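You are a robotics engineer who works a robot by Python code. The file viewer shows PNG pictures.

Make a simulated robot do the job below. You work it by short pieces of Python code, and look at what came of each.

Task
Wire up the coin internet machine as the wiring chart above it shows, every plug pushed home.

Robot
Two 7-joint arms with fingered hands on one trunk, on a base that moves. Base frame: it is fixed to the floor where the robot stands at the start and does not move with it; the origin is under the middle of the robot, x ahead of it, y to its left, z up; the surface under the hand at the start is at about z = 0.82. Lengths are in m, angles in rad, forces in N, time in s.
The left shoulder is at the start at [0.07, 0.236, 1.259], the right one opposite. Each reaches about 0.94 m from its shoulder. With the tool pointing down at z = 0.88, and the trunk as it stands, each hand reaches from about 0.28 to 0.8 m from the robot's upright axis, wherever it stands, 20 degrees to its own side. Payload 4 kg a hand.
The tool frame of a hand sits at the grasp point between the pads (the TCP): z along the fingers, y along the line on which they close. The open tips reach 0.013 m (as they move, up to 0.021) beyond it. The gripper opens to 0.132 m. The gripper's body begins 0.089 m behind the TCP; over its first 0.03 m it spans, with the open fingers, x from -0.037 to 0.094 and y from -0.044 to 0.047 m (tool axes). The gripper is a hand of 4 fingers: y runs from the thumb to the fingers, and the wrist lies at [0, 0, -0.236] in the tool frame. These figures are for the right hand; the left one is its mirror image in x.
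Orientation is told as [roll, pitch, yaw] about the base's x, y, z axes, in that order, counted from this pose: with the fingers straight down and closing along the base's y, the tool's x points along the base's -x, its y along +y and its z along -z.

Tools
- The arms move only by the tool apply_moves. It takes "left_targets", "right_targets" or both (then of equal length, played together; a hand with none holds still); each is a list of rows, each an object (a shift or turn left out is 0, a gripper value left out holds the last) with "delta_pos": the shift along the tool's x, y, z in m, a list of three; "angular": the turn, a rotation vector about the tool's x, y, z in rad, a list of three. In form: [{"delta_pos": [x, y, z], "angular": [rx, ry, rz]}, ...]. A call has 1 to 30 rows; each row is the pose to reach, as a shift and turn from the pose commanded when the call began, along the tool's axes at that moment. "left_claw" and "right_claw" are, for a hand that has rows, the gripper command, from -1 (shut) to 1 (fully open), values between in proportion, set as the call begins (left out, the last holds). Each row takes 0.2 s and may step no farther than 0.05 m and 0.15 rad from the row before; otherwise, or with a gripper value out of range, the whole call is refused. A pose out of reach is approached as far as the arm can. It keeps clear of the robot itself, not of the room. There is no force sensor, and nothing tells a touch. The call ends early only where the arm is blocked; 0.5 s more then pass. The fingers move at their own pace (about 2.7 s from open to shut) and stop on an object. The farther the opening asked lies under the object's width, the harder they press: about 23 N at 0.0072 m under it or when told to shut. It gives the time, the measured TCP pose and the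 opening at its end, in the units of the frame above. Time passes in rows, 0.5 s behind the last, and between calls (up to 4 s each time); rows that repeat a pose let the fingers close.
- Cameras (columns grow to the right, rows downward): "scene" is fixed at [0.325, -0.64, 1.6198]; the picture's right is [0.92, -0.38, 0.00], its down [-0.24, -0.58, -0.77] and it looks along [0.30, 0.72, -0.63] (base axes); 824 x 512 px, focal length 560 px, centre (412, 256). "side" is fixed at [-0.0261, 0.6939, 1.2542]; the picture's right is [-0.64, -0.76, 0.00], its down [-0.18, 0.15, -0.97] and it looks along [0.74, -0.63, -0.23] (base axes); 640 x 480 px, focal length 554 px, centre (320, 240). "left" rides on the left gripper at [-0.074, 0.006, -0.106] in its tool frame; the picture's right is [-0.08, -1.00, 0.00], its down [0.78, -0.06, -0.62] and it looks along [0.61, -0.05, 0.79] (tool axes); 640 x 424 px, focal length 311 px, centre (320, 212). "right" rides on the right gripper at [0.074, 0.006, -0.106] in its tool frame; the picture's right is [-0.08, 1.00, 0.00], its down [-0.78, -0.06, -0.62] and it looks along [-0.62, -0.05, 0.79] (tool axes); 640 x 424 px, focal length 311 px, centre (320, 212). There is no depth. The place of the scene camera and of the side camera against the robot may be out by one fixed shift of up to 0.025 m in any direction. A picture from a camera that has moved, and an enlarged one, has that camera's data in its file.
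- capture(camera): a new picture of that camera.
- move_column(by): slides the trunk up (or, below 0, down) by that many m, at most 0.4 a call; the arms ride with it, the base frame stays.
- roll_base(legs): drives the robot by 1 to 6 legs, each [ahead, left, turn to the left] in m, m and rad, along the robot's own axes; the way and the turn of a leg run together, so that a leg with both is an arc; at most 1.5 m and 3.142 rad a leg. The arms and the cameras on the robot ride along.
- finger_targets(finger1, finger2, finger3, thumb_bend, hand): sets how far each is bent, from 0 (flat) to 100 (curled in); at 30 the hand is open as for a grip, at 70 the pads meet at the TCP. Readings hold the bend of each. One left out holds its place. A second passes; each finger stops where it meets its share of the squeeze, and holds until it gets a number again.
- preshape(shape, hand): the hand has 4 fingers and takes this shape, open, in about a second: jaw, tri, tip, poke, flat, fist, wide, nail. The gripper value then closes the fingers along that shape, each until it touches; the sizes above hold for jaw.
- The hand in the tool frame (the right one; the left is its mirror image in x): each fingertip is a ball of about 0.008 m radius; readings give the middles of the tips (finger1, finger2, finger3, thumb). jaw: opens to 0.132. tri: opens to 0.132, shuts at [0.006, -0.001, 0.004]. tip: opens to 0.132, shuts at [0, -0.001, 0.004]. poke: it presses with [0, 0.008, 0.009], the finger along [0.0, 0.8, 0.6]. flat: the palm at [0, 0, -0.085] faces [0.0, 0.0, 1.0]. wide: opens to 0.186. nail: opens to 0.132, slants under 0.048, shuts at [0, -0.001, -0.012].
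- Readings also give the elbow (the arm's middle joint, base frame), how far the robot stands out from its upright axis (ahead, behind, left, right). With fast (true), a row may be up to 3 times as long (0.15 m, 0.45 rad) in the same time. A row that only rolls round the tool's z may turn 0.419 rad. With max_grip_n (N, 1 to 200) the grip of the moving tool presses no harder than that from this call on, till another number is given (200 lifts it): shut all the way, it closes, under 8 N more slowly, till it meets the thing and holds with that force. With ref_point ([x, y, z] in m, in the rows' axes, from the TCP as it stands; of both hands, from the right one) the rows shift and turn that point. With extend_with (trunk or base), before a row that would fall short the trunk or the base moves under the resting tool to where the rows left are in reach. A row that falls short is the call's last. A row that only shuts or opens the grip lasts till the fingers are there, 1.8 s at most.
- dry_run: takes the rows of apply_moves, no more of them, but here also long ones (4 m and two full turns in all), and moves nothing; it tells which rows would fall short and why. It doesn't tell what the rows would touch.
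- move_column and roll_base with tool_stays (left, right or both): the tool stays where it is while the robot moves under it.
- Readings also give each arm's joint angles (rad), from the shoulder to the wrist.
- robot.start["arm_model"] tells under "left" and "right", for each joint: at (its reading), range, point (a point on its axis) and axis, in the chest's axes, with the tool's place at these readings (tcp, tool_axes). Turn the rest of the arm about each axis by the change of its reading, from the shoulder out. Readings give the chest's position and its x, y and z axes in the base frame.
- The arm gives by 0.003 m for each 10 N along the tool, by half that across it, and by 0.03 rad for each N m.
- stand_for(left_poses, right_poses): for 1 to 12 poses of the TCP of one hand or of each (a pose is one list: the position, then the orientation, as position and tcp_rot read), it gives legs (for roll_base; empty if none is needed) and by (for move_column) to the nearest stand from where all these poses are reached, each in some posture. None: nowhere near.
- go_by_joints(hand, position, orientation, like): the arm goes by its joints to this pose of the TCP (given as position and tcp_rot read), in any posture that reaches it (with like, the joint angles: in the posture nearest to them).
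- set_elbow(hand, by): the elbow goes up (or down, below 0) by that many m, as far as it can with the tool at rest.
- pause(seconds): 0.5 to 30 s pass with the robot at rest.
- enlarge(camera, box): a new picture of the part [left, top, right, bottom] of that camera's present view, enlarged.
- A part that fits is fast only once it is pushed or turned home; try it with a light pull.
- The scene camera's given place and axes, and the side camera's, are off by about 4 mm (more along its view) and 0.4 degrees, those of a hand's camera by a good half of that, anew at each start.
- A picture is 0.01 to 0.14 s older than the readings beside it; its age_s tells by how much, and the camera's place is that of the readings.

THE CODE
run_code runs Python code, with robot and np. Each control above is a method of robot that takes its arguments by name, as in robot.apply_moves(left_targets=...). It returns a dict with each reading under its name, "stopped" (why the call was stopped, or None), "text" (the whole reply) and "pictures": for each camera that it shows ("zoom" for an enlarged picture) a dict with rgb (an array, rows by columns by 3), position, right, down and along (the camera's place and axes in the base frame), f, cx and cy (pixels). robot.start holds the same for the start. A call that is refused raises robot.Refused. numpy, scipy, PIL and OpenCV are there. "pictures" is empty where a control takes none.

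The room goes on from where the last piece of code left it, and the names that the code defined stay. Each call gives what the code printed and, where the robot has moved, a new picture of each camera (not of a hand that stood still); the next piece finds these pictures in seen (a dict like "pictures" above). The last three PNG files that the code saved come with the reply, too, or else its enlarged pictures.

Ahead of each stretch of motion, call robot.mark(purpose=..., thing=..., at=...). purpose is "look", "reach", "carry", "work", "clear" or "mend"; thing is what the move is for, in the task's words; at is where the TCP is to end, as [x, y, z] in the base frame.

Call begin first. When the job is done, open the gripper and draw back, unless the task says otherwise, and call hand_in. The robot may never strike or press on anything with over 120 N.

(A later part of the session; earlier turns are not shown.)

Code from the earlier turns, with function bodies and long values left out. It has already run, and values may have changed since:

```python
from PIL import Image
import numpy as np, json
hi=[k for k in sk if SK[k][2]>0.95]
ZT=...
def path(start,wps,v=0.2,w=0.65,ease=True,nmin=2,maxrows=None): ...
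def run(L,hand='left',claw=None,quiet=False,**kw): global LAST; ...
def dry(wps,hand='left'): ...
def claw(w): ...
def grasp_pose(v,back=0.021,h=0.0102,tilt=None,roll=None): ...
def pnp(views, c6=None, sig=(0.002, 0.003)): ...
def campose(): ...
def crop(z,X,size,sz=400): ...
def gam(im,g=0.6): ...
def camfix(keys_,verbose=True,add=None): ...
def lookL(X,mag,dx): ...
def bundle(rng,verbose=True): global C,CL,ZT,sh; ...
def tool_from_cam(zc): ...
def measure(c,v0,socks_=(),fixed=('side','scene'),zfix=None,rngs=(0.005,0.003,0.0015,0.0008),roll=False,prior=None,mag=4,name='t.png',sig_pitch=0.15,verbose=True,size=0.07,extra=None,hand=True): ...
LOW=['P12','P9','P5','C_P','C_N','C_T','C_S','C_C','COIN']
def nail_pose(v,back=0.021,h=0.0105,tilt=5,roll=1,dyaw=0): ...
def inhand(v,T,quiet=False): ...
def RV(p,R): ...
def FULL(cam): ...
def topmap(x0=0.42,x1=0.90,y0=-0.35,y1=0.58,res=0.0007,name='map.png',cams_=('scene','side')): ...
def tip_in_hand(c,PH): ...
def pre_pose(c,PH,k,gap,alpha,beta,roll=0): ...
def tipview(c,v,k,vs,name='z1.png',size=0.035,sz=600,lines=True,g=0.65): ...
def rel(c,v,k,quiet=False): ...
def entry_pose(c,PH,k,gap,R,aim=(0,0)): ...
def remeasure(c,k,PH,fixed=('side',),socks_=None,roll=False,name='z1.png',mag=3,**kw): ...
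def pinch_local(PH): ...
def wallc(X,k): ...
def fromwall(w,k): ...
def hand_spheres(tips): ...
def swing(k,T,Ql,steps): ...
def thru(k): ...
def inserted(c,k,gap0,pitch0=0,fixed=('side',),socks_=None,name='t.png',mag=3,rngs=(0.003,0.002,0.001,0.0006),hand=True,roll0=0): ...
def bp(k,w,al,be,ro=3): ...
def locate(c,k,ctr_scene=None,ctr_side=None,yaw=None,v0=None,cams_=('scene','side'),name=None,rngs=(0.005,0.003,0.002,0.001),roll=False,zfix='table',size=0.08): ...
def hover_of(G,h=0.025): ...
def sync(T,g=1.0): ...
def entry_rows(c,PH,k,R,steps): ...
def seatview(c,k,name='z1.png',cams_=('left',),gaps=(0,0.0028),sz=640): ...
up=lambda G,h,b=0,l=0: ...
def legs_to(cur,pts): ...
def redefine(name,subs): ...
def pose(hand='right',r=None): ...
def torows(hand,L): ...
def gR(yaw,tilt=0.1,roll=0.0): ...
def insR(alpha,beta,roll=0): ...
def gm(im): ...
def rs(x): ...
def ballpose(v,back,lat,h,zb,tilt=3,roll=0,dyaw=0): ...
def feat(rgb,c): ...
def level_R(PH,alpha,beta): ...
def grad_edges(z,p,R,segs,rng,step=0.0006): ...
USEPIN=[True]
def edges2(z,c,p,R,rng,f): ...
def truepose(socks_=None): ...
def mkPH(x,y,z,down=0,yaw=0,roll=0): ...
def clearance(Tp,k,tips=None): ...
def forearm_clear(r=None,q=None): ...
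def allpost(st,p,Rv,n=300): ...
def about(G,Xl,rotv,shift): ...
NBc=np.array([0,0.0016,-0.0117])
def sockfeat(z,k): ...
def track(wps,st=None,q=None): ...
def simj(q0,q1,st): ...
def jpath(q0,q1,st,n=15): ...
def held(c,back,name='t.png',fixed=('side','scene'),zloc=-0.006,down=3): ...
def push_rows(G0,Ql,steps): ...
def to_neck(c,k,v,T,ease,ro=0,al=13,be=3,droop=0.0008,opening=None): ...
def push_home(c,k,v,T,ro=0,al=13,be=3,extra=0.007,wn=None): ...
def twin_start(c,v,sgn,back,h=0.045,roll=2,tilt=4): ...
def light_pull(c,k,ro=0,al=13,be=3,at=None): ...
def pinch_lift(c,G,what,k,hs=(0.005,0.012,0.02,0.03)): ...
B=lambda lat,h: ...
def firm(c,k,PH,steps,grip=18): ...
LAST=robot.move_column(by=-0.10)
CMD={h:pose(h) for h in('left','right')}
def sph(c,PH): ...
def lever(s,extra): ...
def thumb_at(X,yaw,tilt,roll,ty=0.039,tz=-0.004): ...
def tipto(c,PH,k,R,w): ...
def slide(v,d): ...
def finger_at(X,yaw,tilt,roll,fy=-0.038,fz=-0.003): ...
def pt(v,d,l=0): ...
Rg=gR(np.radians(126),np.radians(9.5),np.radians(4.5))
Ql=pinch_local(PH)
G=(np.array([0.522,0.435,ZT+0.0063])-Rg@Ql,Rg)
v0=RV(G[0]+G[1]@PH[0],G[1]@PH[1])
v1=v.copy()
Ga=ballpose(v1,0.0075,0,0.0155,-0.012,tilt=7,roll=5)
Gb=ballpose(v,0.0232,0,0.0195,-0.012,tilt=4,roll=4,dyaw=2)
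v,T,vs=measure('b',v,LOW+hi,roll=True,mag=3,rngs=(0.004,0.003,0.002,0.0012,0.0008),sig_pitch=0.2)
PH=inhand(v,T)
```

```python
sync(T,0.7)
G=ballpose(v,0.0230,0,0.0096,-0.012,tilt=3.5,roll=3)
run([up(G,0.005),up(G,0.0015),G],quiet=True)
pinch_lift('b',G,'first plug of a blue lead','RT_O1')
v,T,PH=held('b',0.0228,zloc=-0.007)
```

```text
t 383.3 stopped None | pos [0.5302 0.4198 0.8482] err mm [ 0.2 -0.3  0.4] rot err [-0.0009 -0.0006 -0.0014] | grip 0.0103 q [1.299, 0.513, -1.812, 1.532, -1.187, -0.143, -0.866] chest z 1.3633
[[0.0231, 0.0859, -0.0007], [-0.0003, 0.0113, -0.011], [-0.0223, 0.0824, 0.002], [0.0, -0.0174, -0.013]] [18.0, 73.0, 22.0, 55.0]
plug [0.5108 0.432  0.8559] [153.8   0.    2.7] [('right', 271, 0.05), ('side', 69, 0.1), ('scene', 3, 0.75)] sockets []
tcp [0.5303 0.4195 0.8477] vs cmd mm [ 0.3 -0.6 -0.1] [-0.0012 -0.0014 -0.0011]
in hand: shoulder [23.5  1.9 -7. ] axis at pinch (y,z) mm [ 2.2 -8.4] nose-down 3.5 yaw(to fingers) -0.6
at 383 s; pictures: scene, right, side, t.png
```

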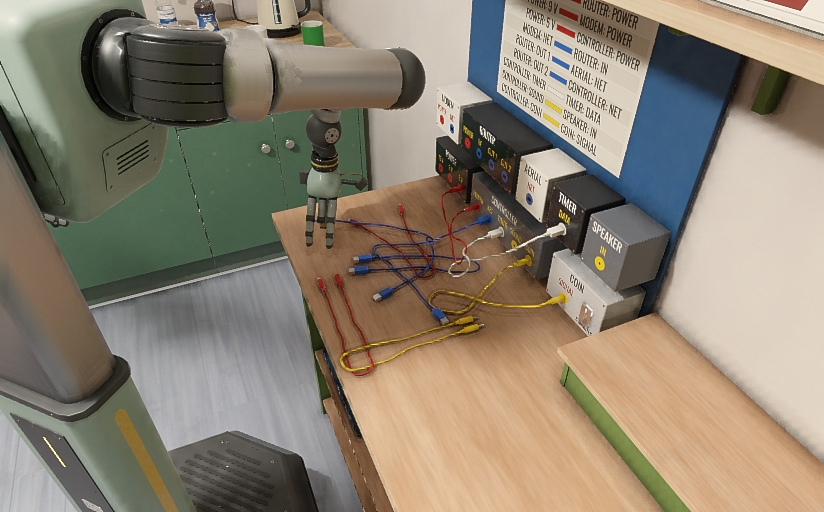

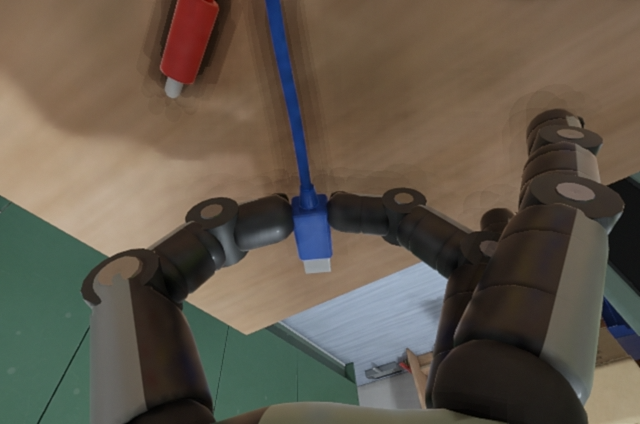

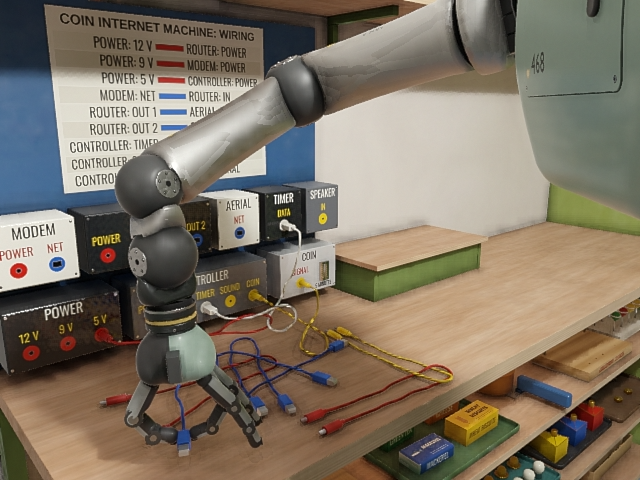

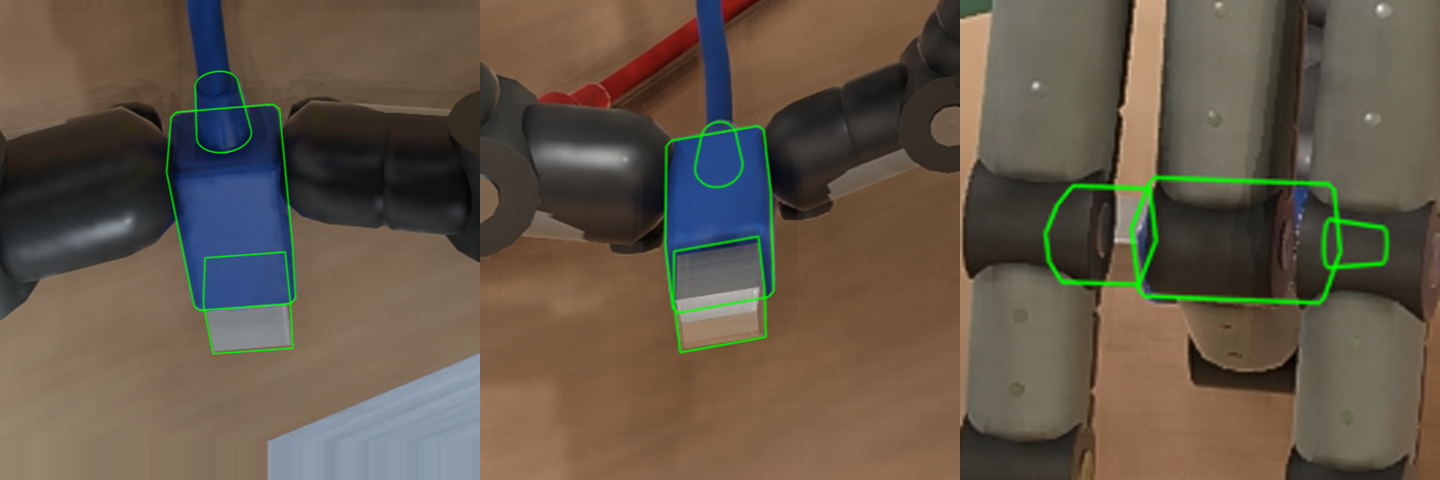

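```python
R,ro=level_R(PH,4.0,3.0);print(ro)
PRE=entry_pose('b',PH,'RT_O1',0.010,R)
W=[(np.array([0.56,0.405,0.90]),gR(np.radians(130),0.07,0.02)),(np.array([0.65,0.345,0.965]),gR(np.radians(75),0.07)),(np.array([0.76,0.285,0.998]),gR(np.radians(22),0.07)),up(PRE,0,0.02),PRE]
print(dry(W,'right')[:300]);print(clearance(entry_pose('b',PH,'RT_O1',-0.008,R),'RT_O1'))
Qe,m=track(W);print(Qe,m,forearm_clear(q=Qe)[1])
```

```text
0.3728920131963251
every row is in reach
right fingertips at the last pose, as now bent (base frame): [[0.797, 0.353, 0.997], [0.825, 0.28, 1.009], [0.843, 0.353, 0.998], [0.827, 0.252, 1.011]]
(0.0008, 5)
[ 1.76  0.9  -2.1   1.29 -1.2   0.16  1.12] 0.25 0.09289264079338402
at 383 s; pictures: scene, side
```

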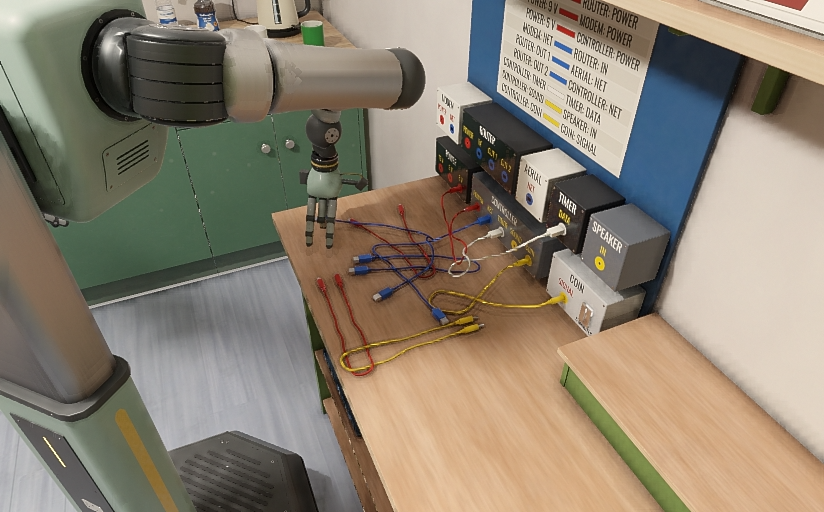

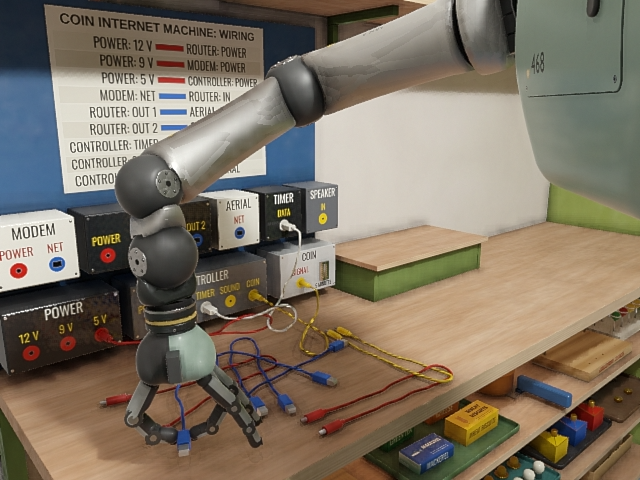

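```python
robot.mark(purpose='carry',thing='first plug of a blue lead, to ROUTER OUT 1 socket',at=PRE[0].tolist())
run(path(CMD['right'],W,v=0.14,w=0.6),claw=-1,max_grip_n=8)
print(forearm_clear()[1])
v,T,PH=remeasure('b','RT_O1',PH,fixed=('side','scene'),roll=True,rngs=(0.003,0.002,0.001,0.0006))
```

```text
t 389.3 stopped None | pos [0.8264 0.2686 0.9977] err mm [-0.1 -0.3 -0.8] rot err [ 0.0017 -0.0031 -0.0002] | grip 0.0099 q [1.693, 0.942, -1.953, 1.299, -1.274, 0.082, 1.091] chest z 1.3615
0.10099151595573658
plug [0.8493 0.2675 1.0074] [ 4.8 -1.6 -2.6] [('right', 261, 0.07), ('side', 34, 0.15), ('scene', 27, 0.13)] sockets ['P12', 'P5', 'C_P', 'C_N', 'C_T', 'C_S', 'C_C', 'RT_IN', 'RT_O1', 'RT_O2', 'AER']
tcp [0.8271 0.2675 0.9977] vs cmd mm [ 0.6 -1.4 -0.8] [-0.0004 -0.0044 -0.0017]
in hand: shoulder [22.9  1.6 -8. ] axis at pinch (y,z) mm [ 1.8 -9.1] nose-down 2.6 yaw(to fingers) -0.6
tip gap 10.2  tip off (left,up) -1.82 0.48 | axis hits wall at (left,up) -1.20 0.77 | shoulder gap 23.7 | nose-up 1.6 left 3.5 roll -2.6
at 389 s; pictures: scene, right, side, z1.png
```

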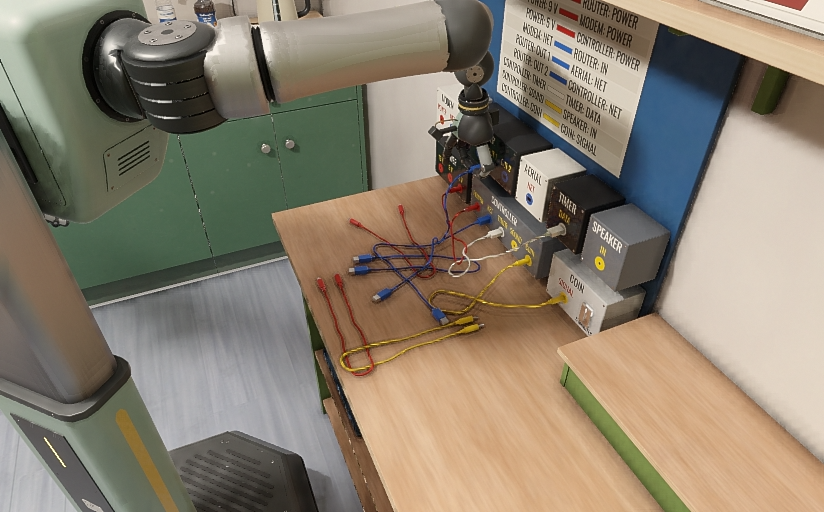

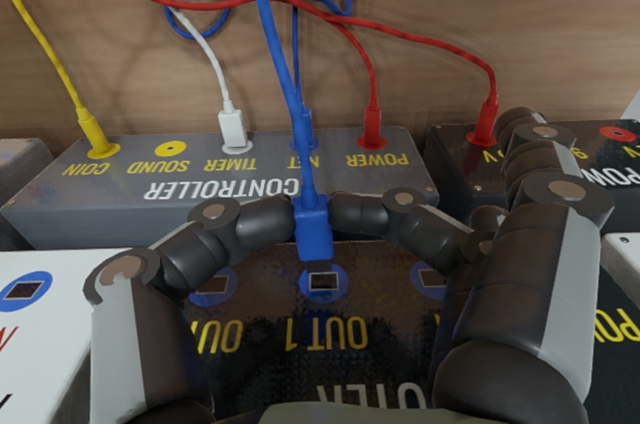

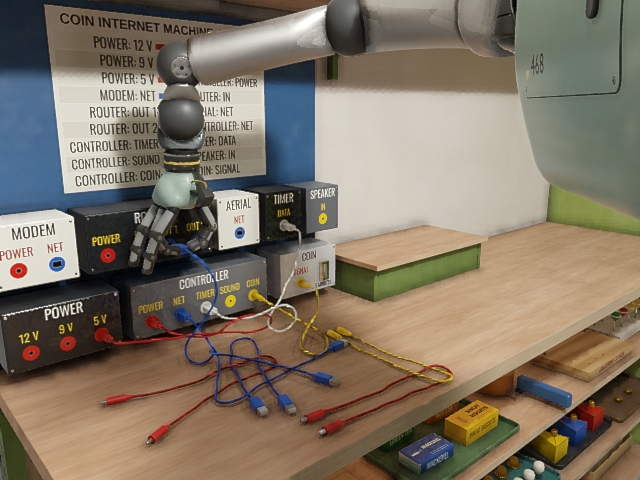

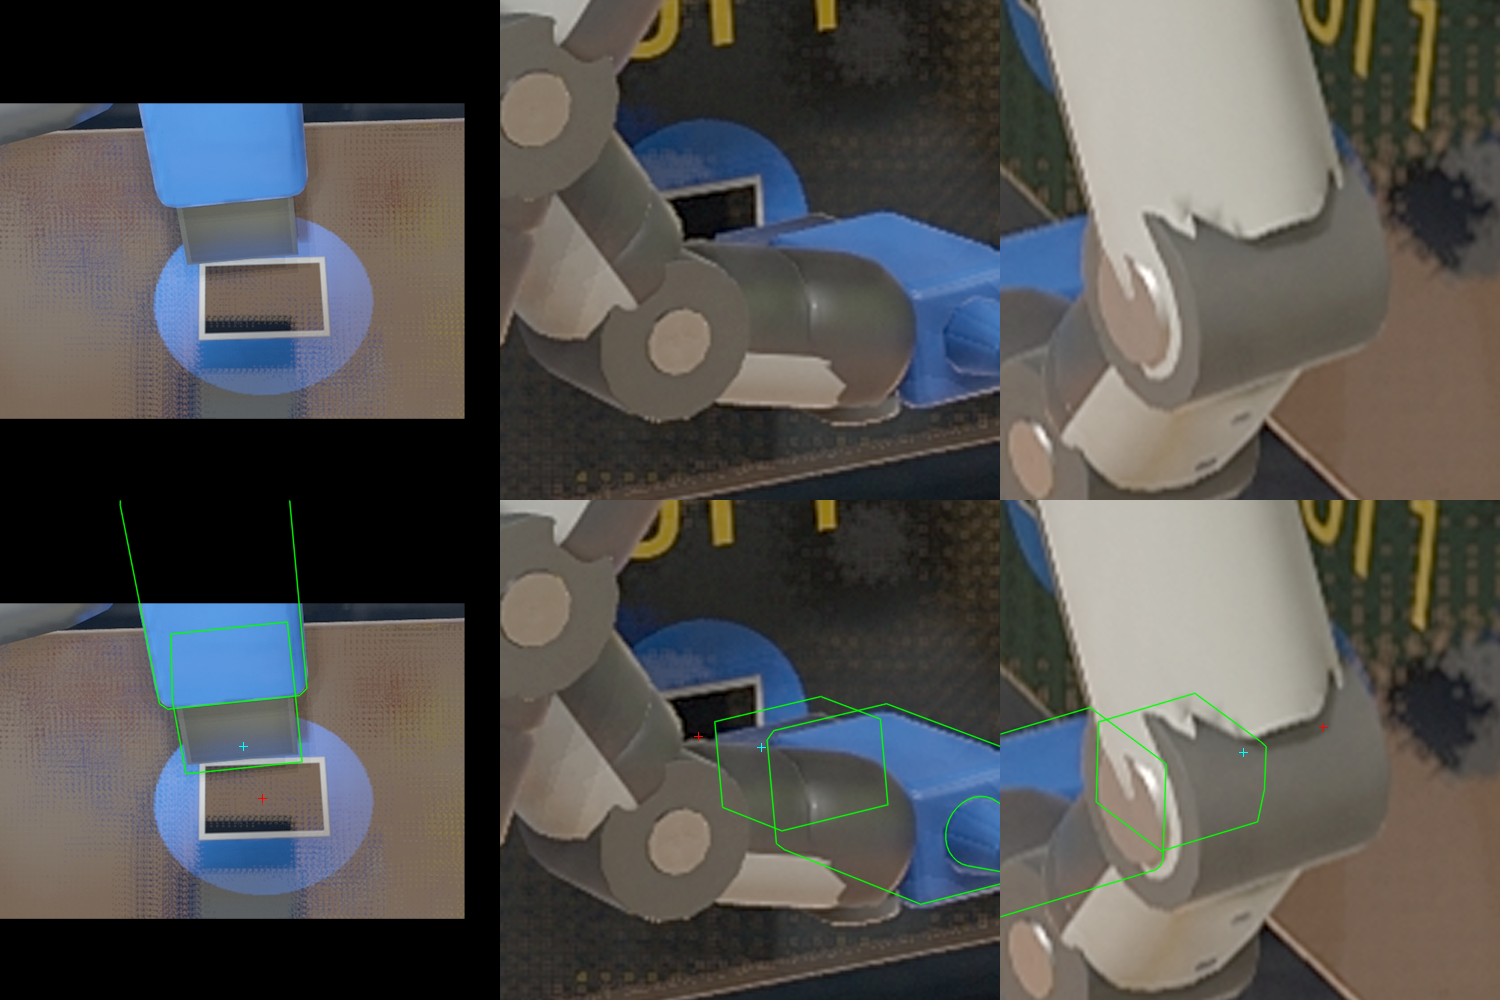

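```python
sync(T,0.8)
R,ro=level_R(PH,3.5,2.7);print(ro)
L=[entry_pose('b',PH,'RT_O1',g,R,aim=(0,0.0003)) for g in(0.007,0.004,0.0015,-0.0008,-0.003,-0.0048)]
print([float(np.round(clearance(l,'RT_O1')[0]*1e3,1)) for l in L])
robot.mark(purpose='work',thing='enter the blue plug into ROUTER OUT 1 socket',at=L[-1][0].tolist())
run(L)
USEPIN[0]=False
v,T,PH=remeasure('b','RT_O1',PH,fixed=('side','scene'),roll=True)
USEPIN[0]=True
```

```text
2.8904133157869722
[14.1, 11.1, 8.6, 6.3, 4.1, 2.3]
t 391.0 stopped None | pos [0.8392 0.2724 0.9984] err mm [-2.6  1.9  0.3] rot err [-0.0048  0.0037  0.0042] | grip 0.0099 q [1.681, 0.93, -1.946, 1.216, -1.251, 0.134, 1.031] chest z 1.3623
plug [0.862  0.2699 1.0084] [ 2.9 -0.8 -0.7] [('right', 158, 0.08), ('side', 26, 0.12), ('scene', 31, 0.16)] sockets ['P12', 'P5', 'C_P', 'C_T', 'C_S', 'C_C', 'RT_IN']
tcp [0.8397 0.2711 0.9993] vs cmd mm [-2.2  0.5  1.1] [-0.0064  0.0017  0.0037]
in hand: shoulder [22.6  2.4 -7.9] axis at pinch (y,z) mm [ 1.9 -8.9] nose-down 2.6 yaw(to fingers) 1.3
tip gap -2.5  tip off (left,up) -0.14 1.30 | axis hits wall at (left,up) -0.21 1.27 | shoulder gap 11.0 | nose-up 0.8 left 1.6 roll -0.7
at 391 s; pictures: scene, right, side, z1.png
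```

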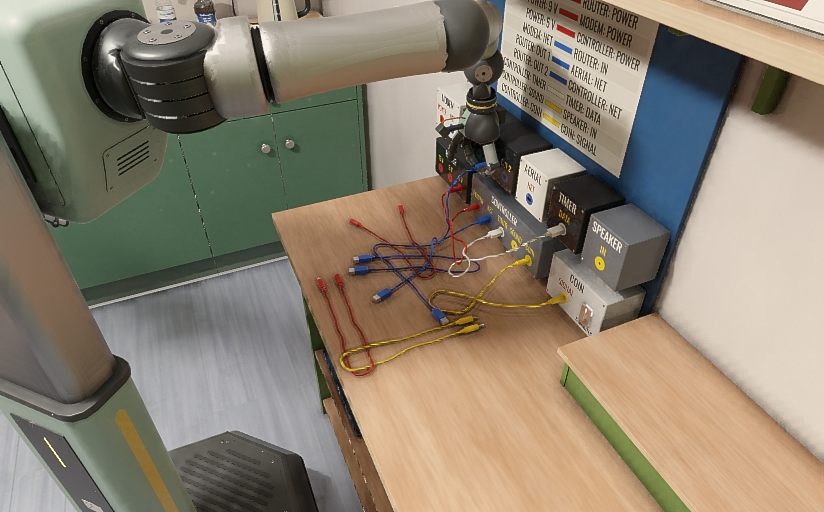

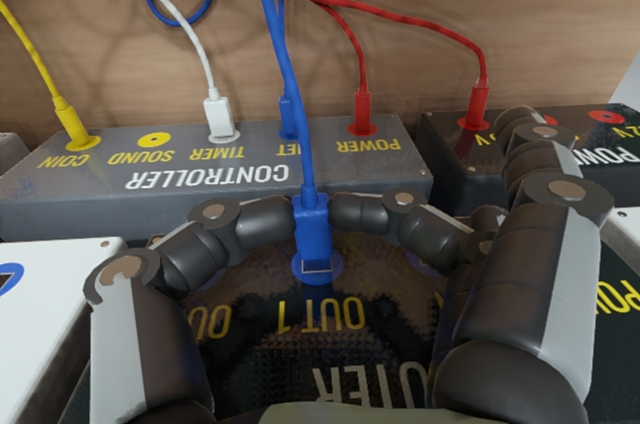

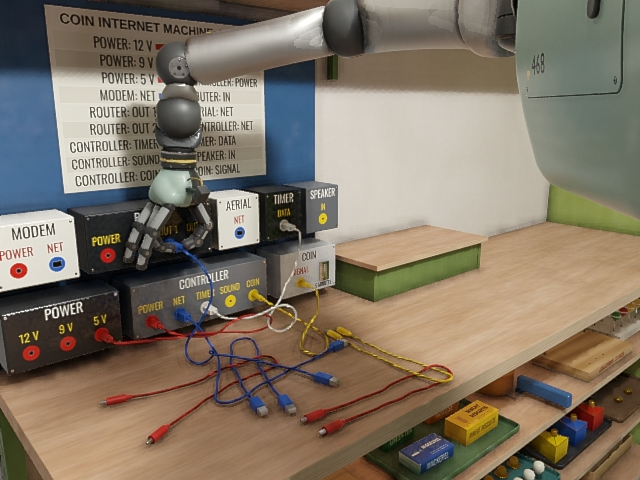

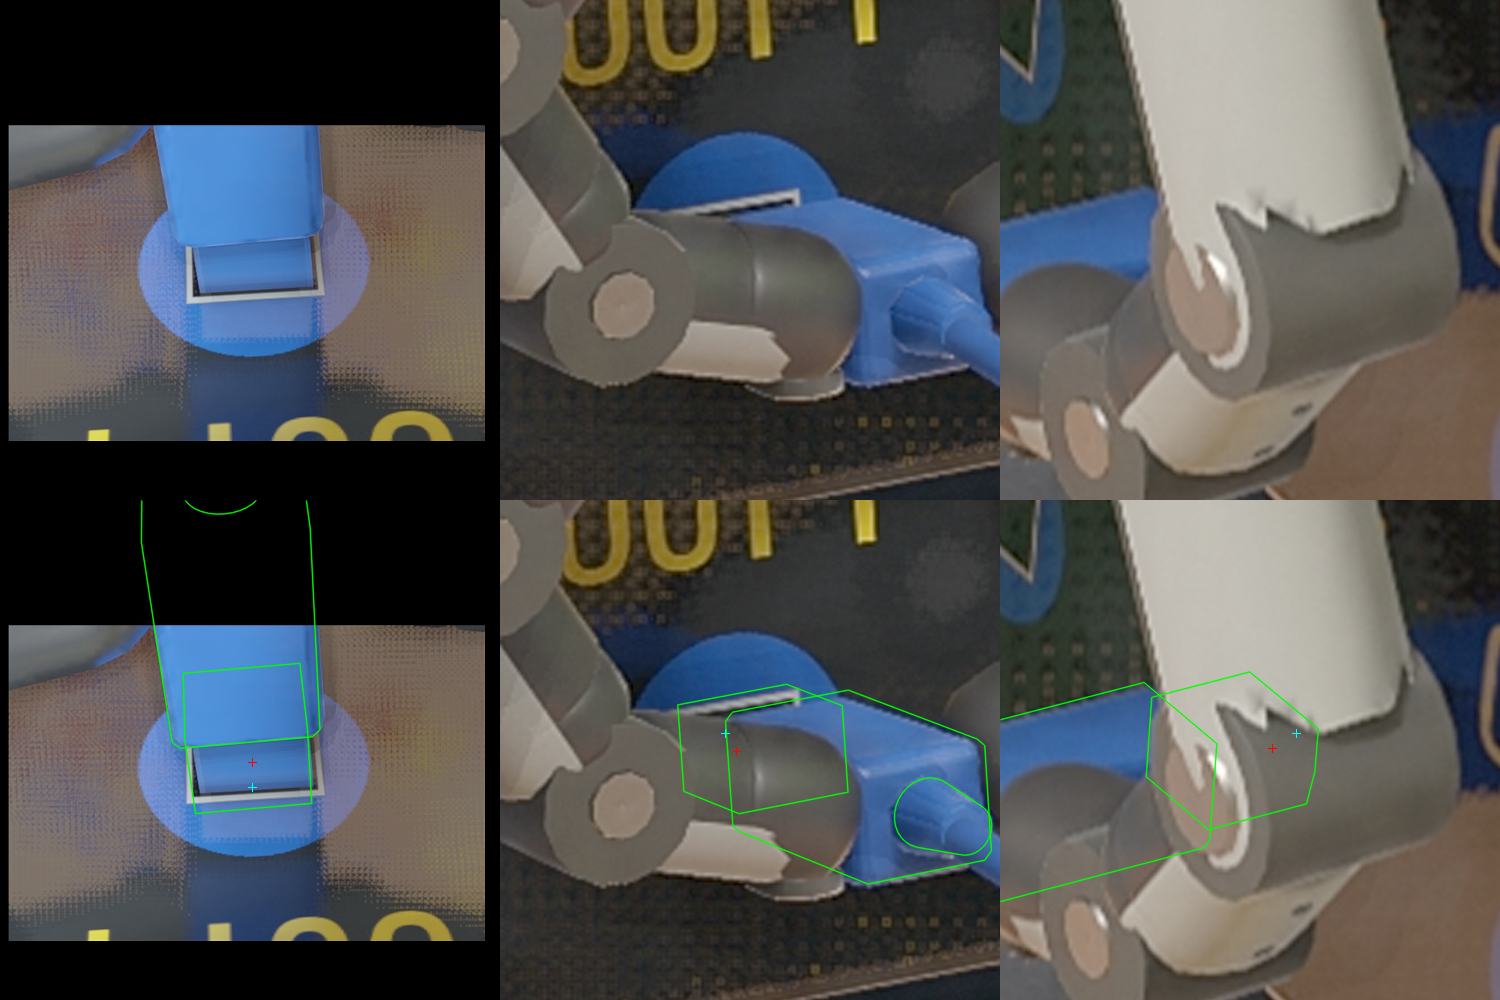

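```python
firm('b','RT_O1',PH,[(0.0003,0,-0.0002,0,0,0),(0.002,0,-0.0003,0.3,0,0.1),(0.0038,0.0002,-0.0003,0.6,0,0.2),(0.0054,0.0003,-0.0003,0.9,0,0.3),(0.0066,0.0003,-0.0003,1.1,0,0.4)],grip=18)
USEPIN[0]=False
v,T,vs=inserted('b','RT_O1',0.0065,pitch0=1.5,fixed=('side','scene'));PH=inhand(v,T)
USEPIN[0]=True;print(clearance(T,'RT_O1'),forearm_clear()[1])
```

```text
clear [2.0, 0.5, -1.1, -2.5, -3.6]
t 392.1 stopped None | pos [0.8443 0.2733 0.998 ] err mm [-4.3  2.3  0.1] rot err [-0.0007  0.0001 -0.0016] | grip 0.0085 q [1.677, 0.935, -1.944, 1.22, -1.236, 0.117, 1.028] chest z 1.362
plug [0.8656 0.2702 1.0078] [ 2.9 -1.6 -1.6] [('right', 159, 0.12), ('side', 29, 0.24), ('scene', 31, 0.18)] sockets ['P12', 'P9', 'P5', 'C_P', 'C_N', 'C_T', 'C_S', 'C_C']
tcp [0.8436 0.2713 0.998 ] vs cmd mm [-4.9  0.3  0.1] [-0.0027  0.0032 -0.0016]
tip gap -6.2  tip off (left,up) 0.06 0.85 | axis hits wall at (left,up) -0.12 0.68 | shoulder gap 7.3 | nose-up 1.6 left 1.6 roll -1.6
in hand: shoulder [22.6  2.3 -8.2] axis at pinch (y,z) mm [ 1.7 -9.3] nose-down 2.8 yaw(to fingers) 1.4
(0.0012, 5) 0.10047866324829034
at 392 s; pictures: scene, right, side, t.png
```

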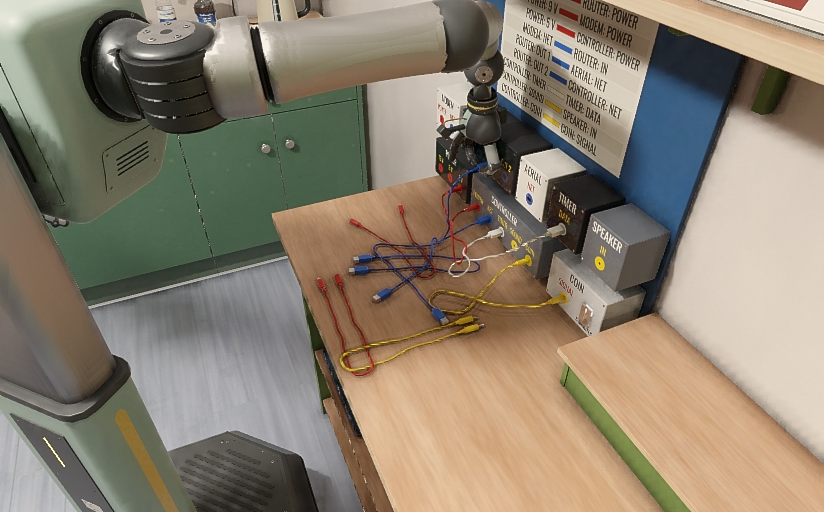

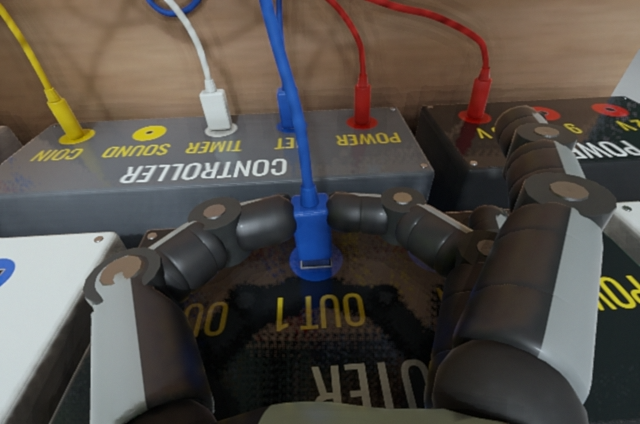

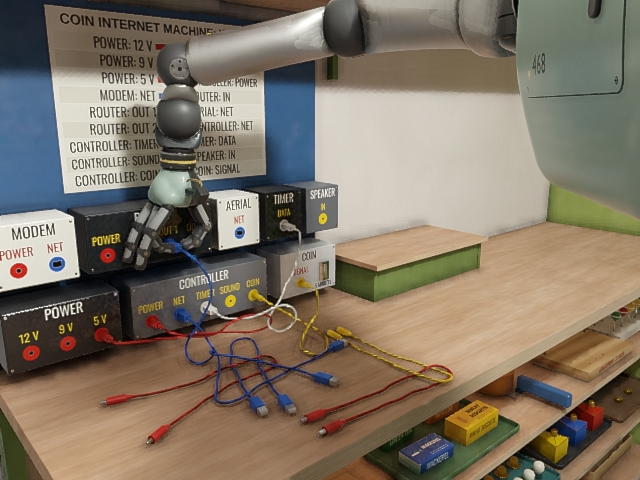

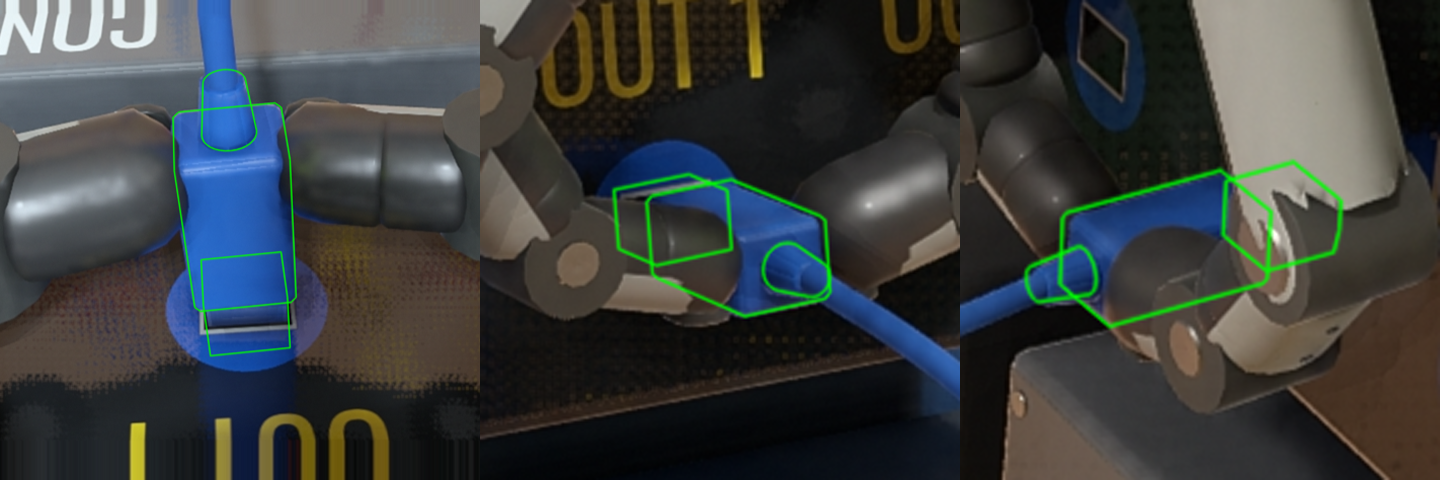

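```python
Gt=bp('RT_O1',[-0.043,0,-0.002],8,3,1);print(dry([Gt],'right')[:40],forearm_clear(q=track([Gt])[0])[1],clearance(bp('RT_O1',[-0.0345,0,0],8,3,1),'RT_O1'))
v,T=to_neck('b','RT_O1',v,T,0.004,ro=1,al=8,opening=0.021,droop=0.0015)
```

```text
every row is in reach
right fingertips a 0.10263904234796271 (0.0061, 4)
t 395.4 stopped None | pos [0.8302 0.2717 0.9952] err mm [-1.2  1.4  1.5] rot err [0.     0.0046 0.0047] | grip 0.0231 q [1.682, 0.972, -1.937, 1.361, -1.236, 0.002, 1.121] chest z 1.3616
plug [0.8662 0.2702 1.008 ] [ 2.4 -2.   0.1] [('right', 111, 0.05), ('side', 29, 0.08), ('scene', 15, 0.24)] sockets ['P9', 'P5', 'C_P', 'C_N', 'C_T', 'C_S', 'C_C', 'RT_IN', 'RT_O2']
tcp [0.8303 0.2707 0.9948] vs cmd mm [-1.1  0.3  1. ] [-0.001   0.0021  0.0033]
tip gap -6.7  tip off (left,up) -0.08 1.14 | axis hits wall at (left,up) -0.21 0.91 | shoulder gap 6.8 | nose-up 2.0 left 1.1 roll 0.1
in hand: shoulder [37.2  3.  -8.2] axis at pinch (y,z) mm [  1.7 -12.1] nose-down 5.9 yaw(to fingers) 2.1
ball line [-44.1  -1.   -0.9] neck [-42.   -1.   -0.5]
at 395 s; pictures: scene, right, side, t.png
```

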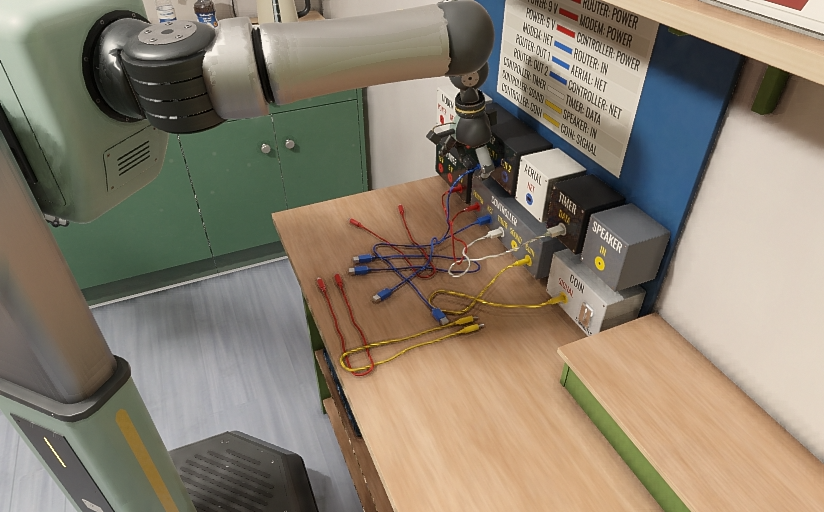

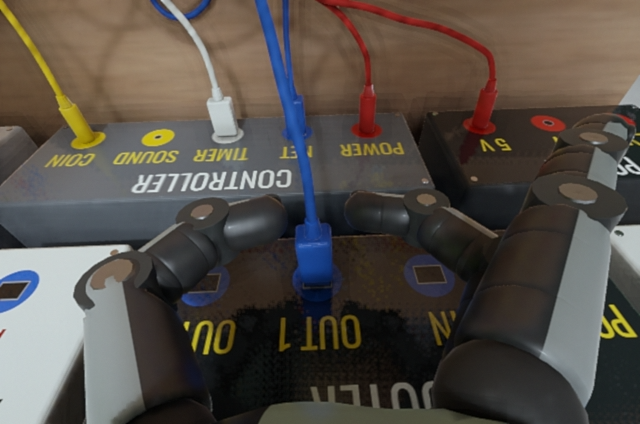

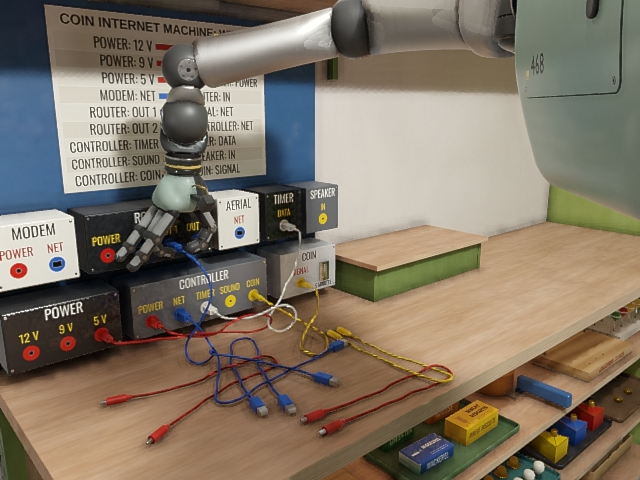

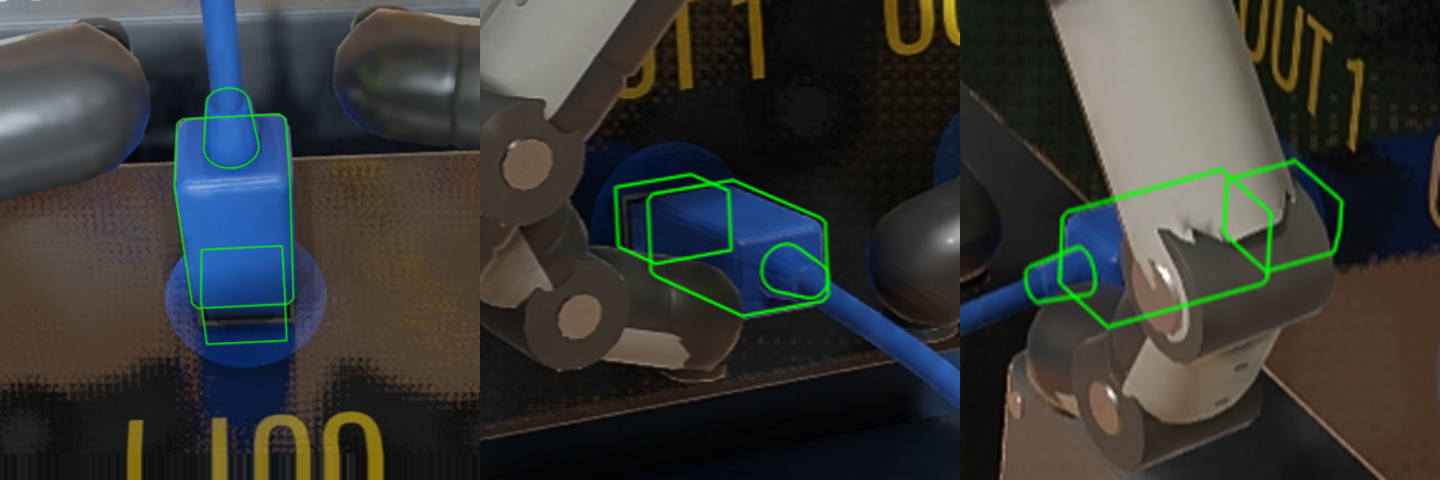

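```python
T=push_home('b','RT_O1',v,T,ro=1,al=8,extra=0.0075)
```

```text
t 398.2 stopped None | pos [0.8391 0.2723 0.995 ] err mm [-7.6  0.3 -0.2] rot err [-0.0048  0.0032  0.007 ] | grip 0.0013 q [1.689, 0.937, -1.977, 1.292, -1.216, 0.042, 1.087] chest z 1.3623
right RT_O1 (array([ 0. , -0.1, -0.2]), 33, 0.1)
ball line [-35.7  -0.3  -0.6] [[0.0226, 0.0852, 0.0], [-0.0003, 0.0067, -0.012], [-0.0232, 0.0804, 0.0017], [-0.0002, -0.0102, -0.0135]]
at 398 s; pictures: scene, right, side, a.png
```

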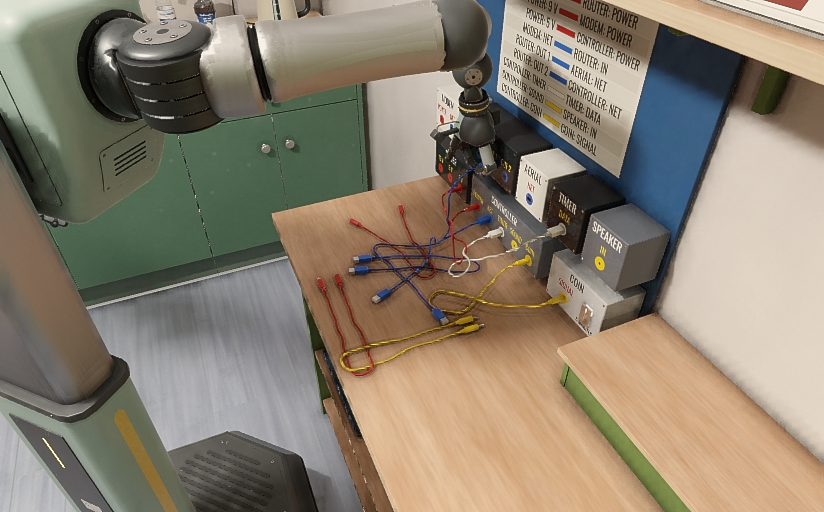

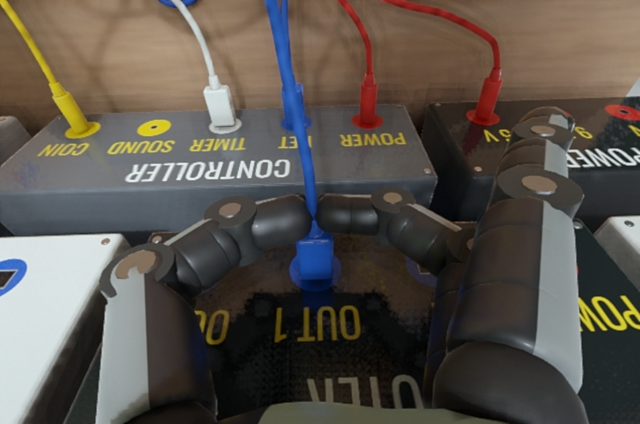

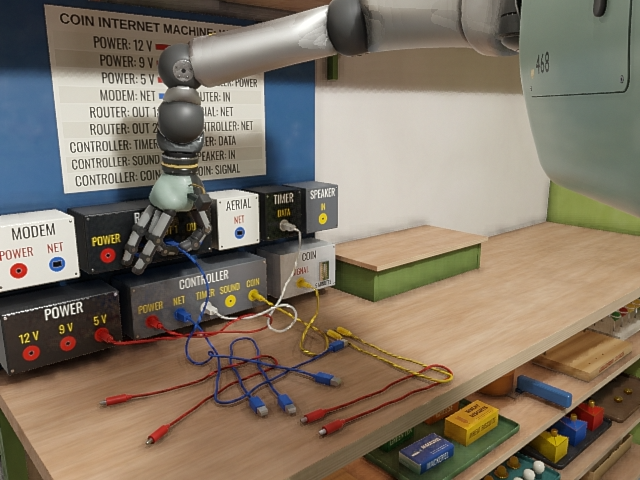

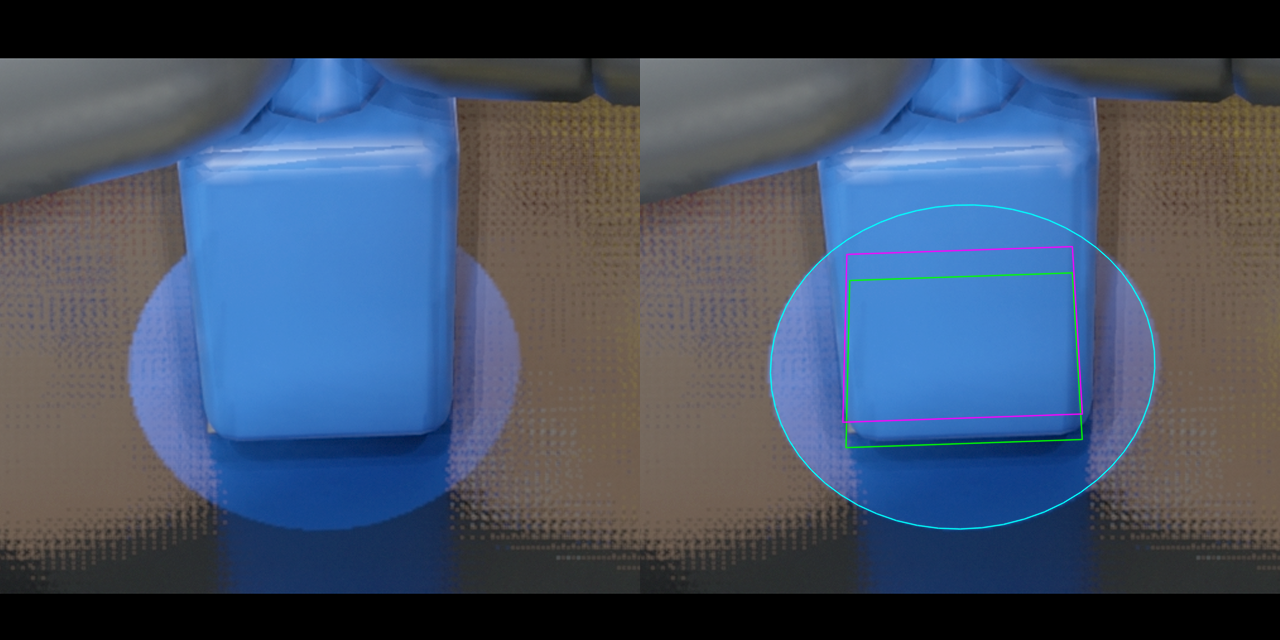

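```python
run([up(CMD['right'],0,-0.0015,-0.0004)]);seatview('b','RT_O1','a.png',cams_=('right',));T=truepose();print('ball line',np.round(wallc(T[0]+T[1]@NBc,'RT_O1')*1e3,1))
```

```text
t 398.6 stopped None | pos [0.8393 0.2723 0.9949] err mm [-8.9  0.7 -0.3] rot err [-0.004   0.0053  0.0052] | grip 0.0014 q [1.689, 0.937, -1.977, 1.292, -1.215, 0.042, 1.087] chest z 1.3622
right RT_O1 (array([ 0. , -0.1, -0.1]), 32, 0.08)
ball line [-35.6  -0.3  -0.8]
at 399 s; pictures: scene, side, a.png
```

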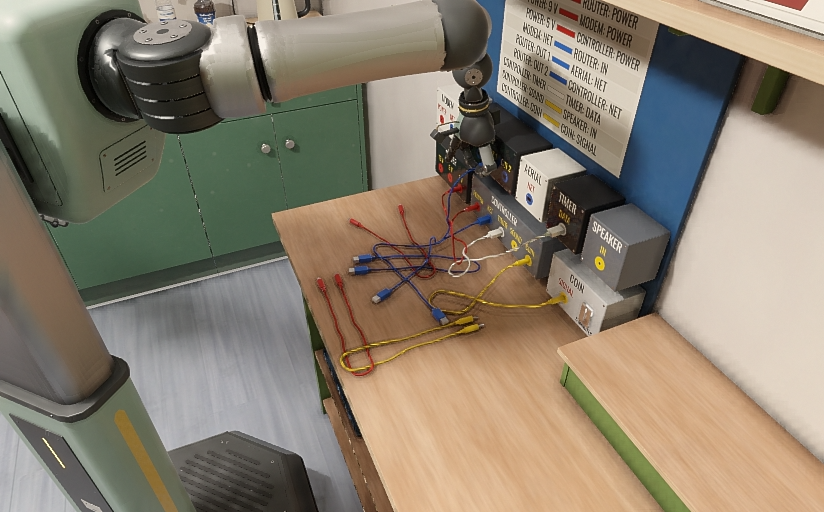

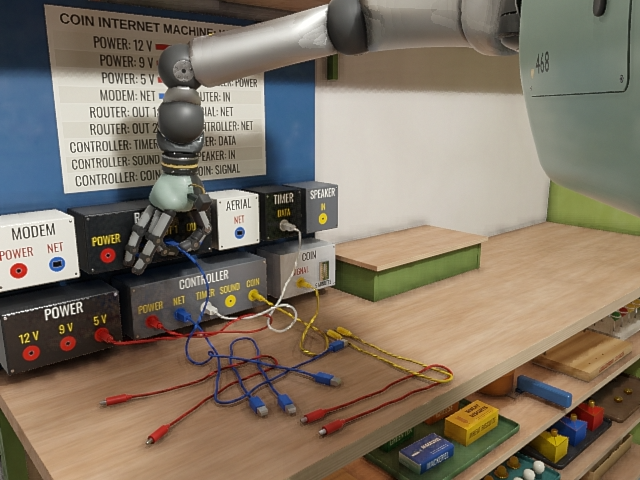

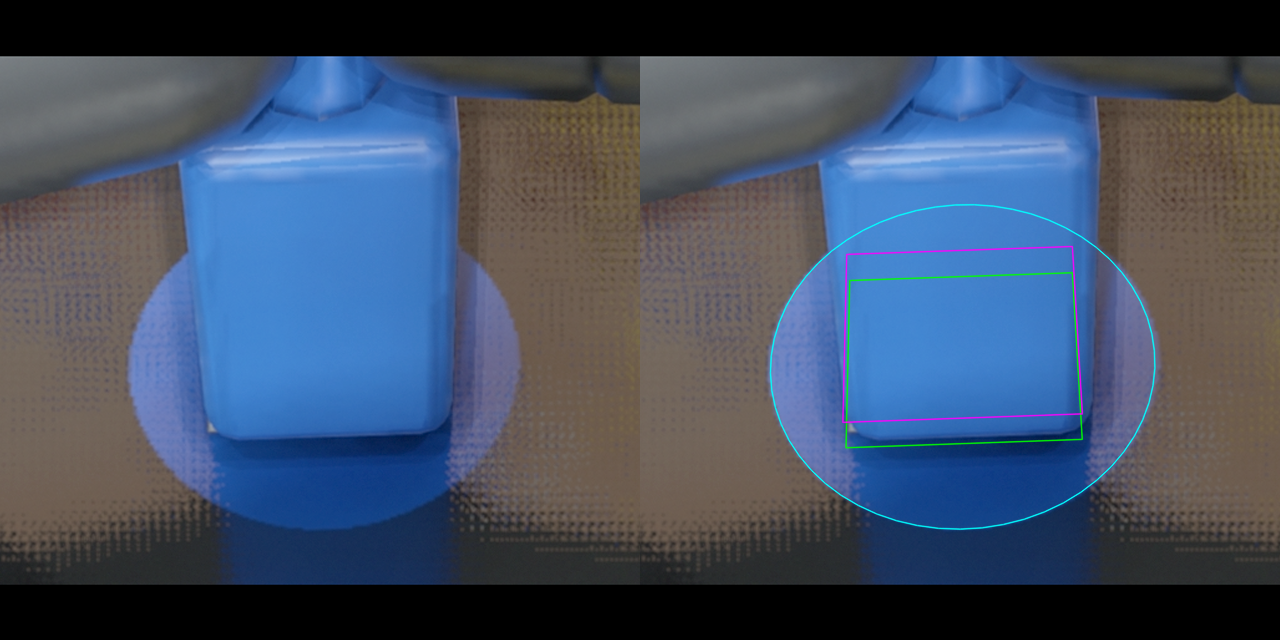

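```python
G0=light_pull('b','RT_O1',ro=1,al=8,at=-0.0368);print(np.round((pose('right')[0]-CMD['right'][0])*1e3,1))
ims=[locate('y','Y2a',v0=np.r_[0.716,0.028,ZT+0.0053,0,0,0]),locate('y','Y2b',v0=np.r_[0.716,0.004,ZT+0.0053,0,0,0])]
Image.fromarray(np.vstack([np.array(i) for i in ims])).save('a.png')
topmap(0.42,0.88,-0.15,0.35,0.0006)
seatview('b','RT_O1','b.png',cams_=('right',),sz=300);
```

```text
[-1.5  1.1 -0.7]
Y2a [0.7147 0.0267 0.8254] [-2.2 -0.1  0. ] [(58, 0.12), (52, 0.23)]
Y2b [0.7146 0.0029 0.8252] [ 0.2 -0.  -0. ] [(59, 0.06), (49, 0.09)]
right RT_O1 (array([ 0., -0., -0.]), 35, 0.1)
at 400 s; pictures: scene, side, a.png, map.png, b.png
```

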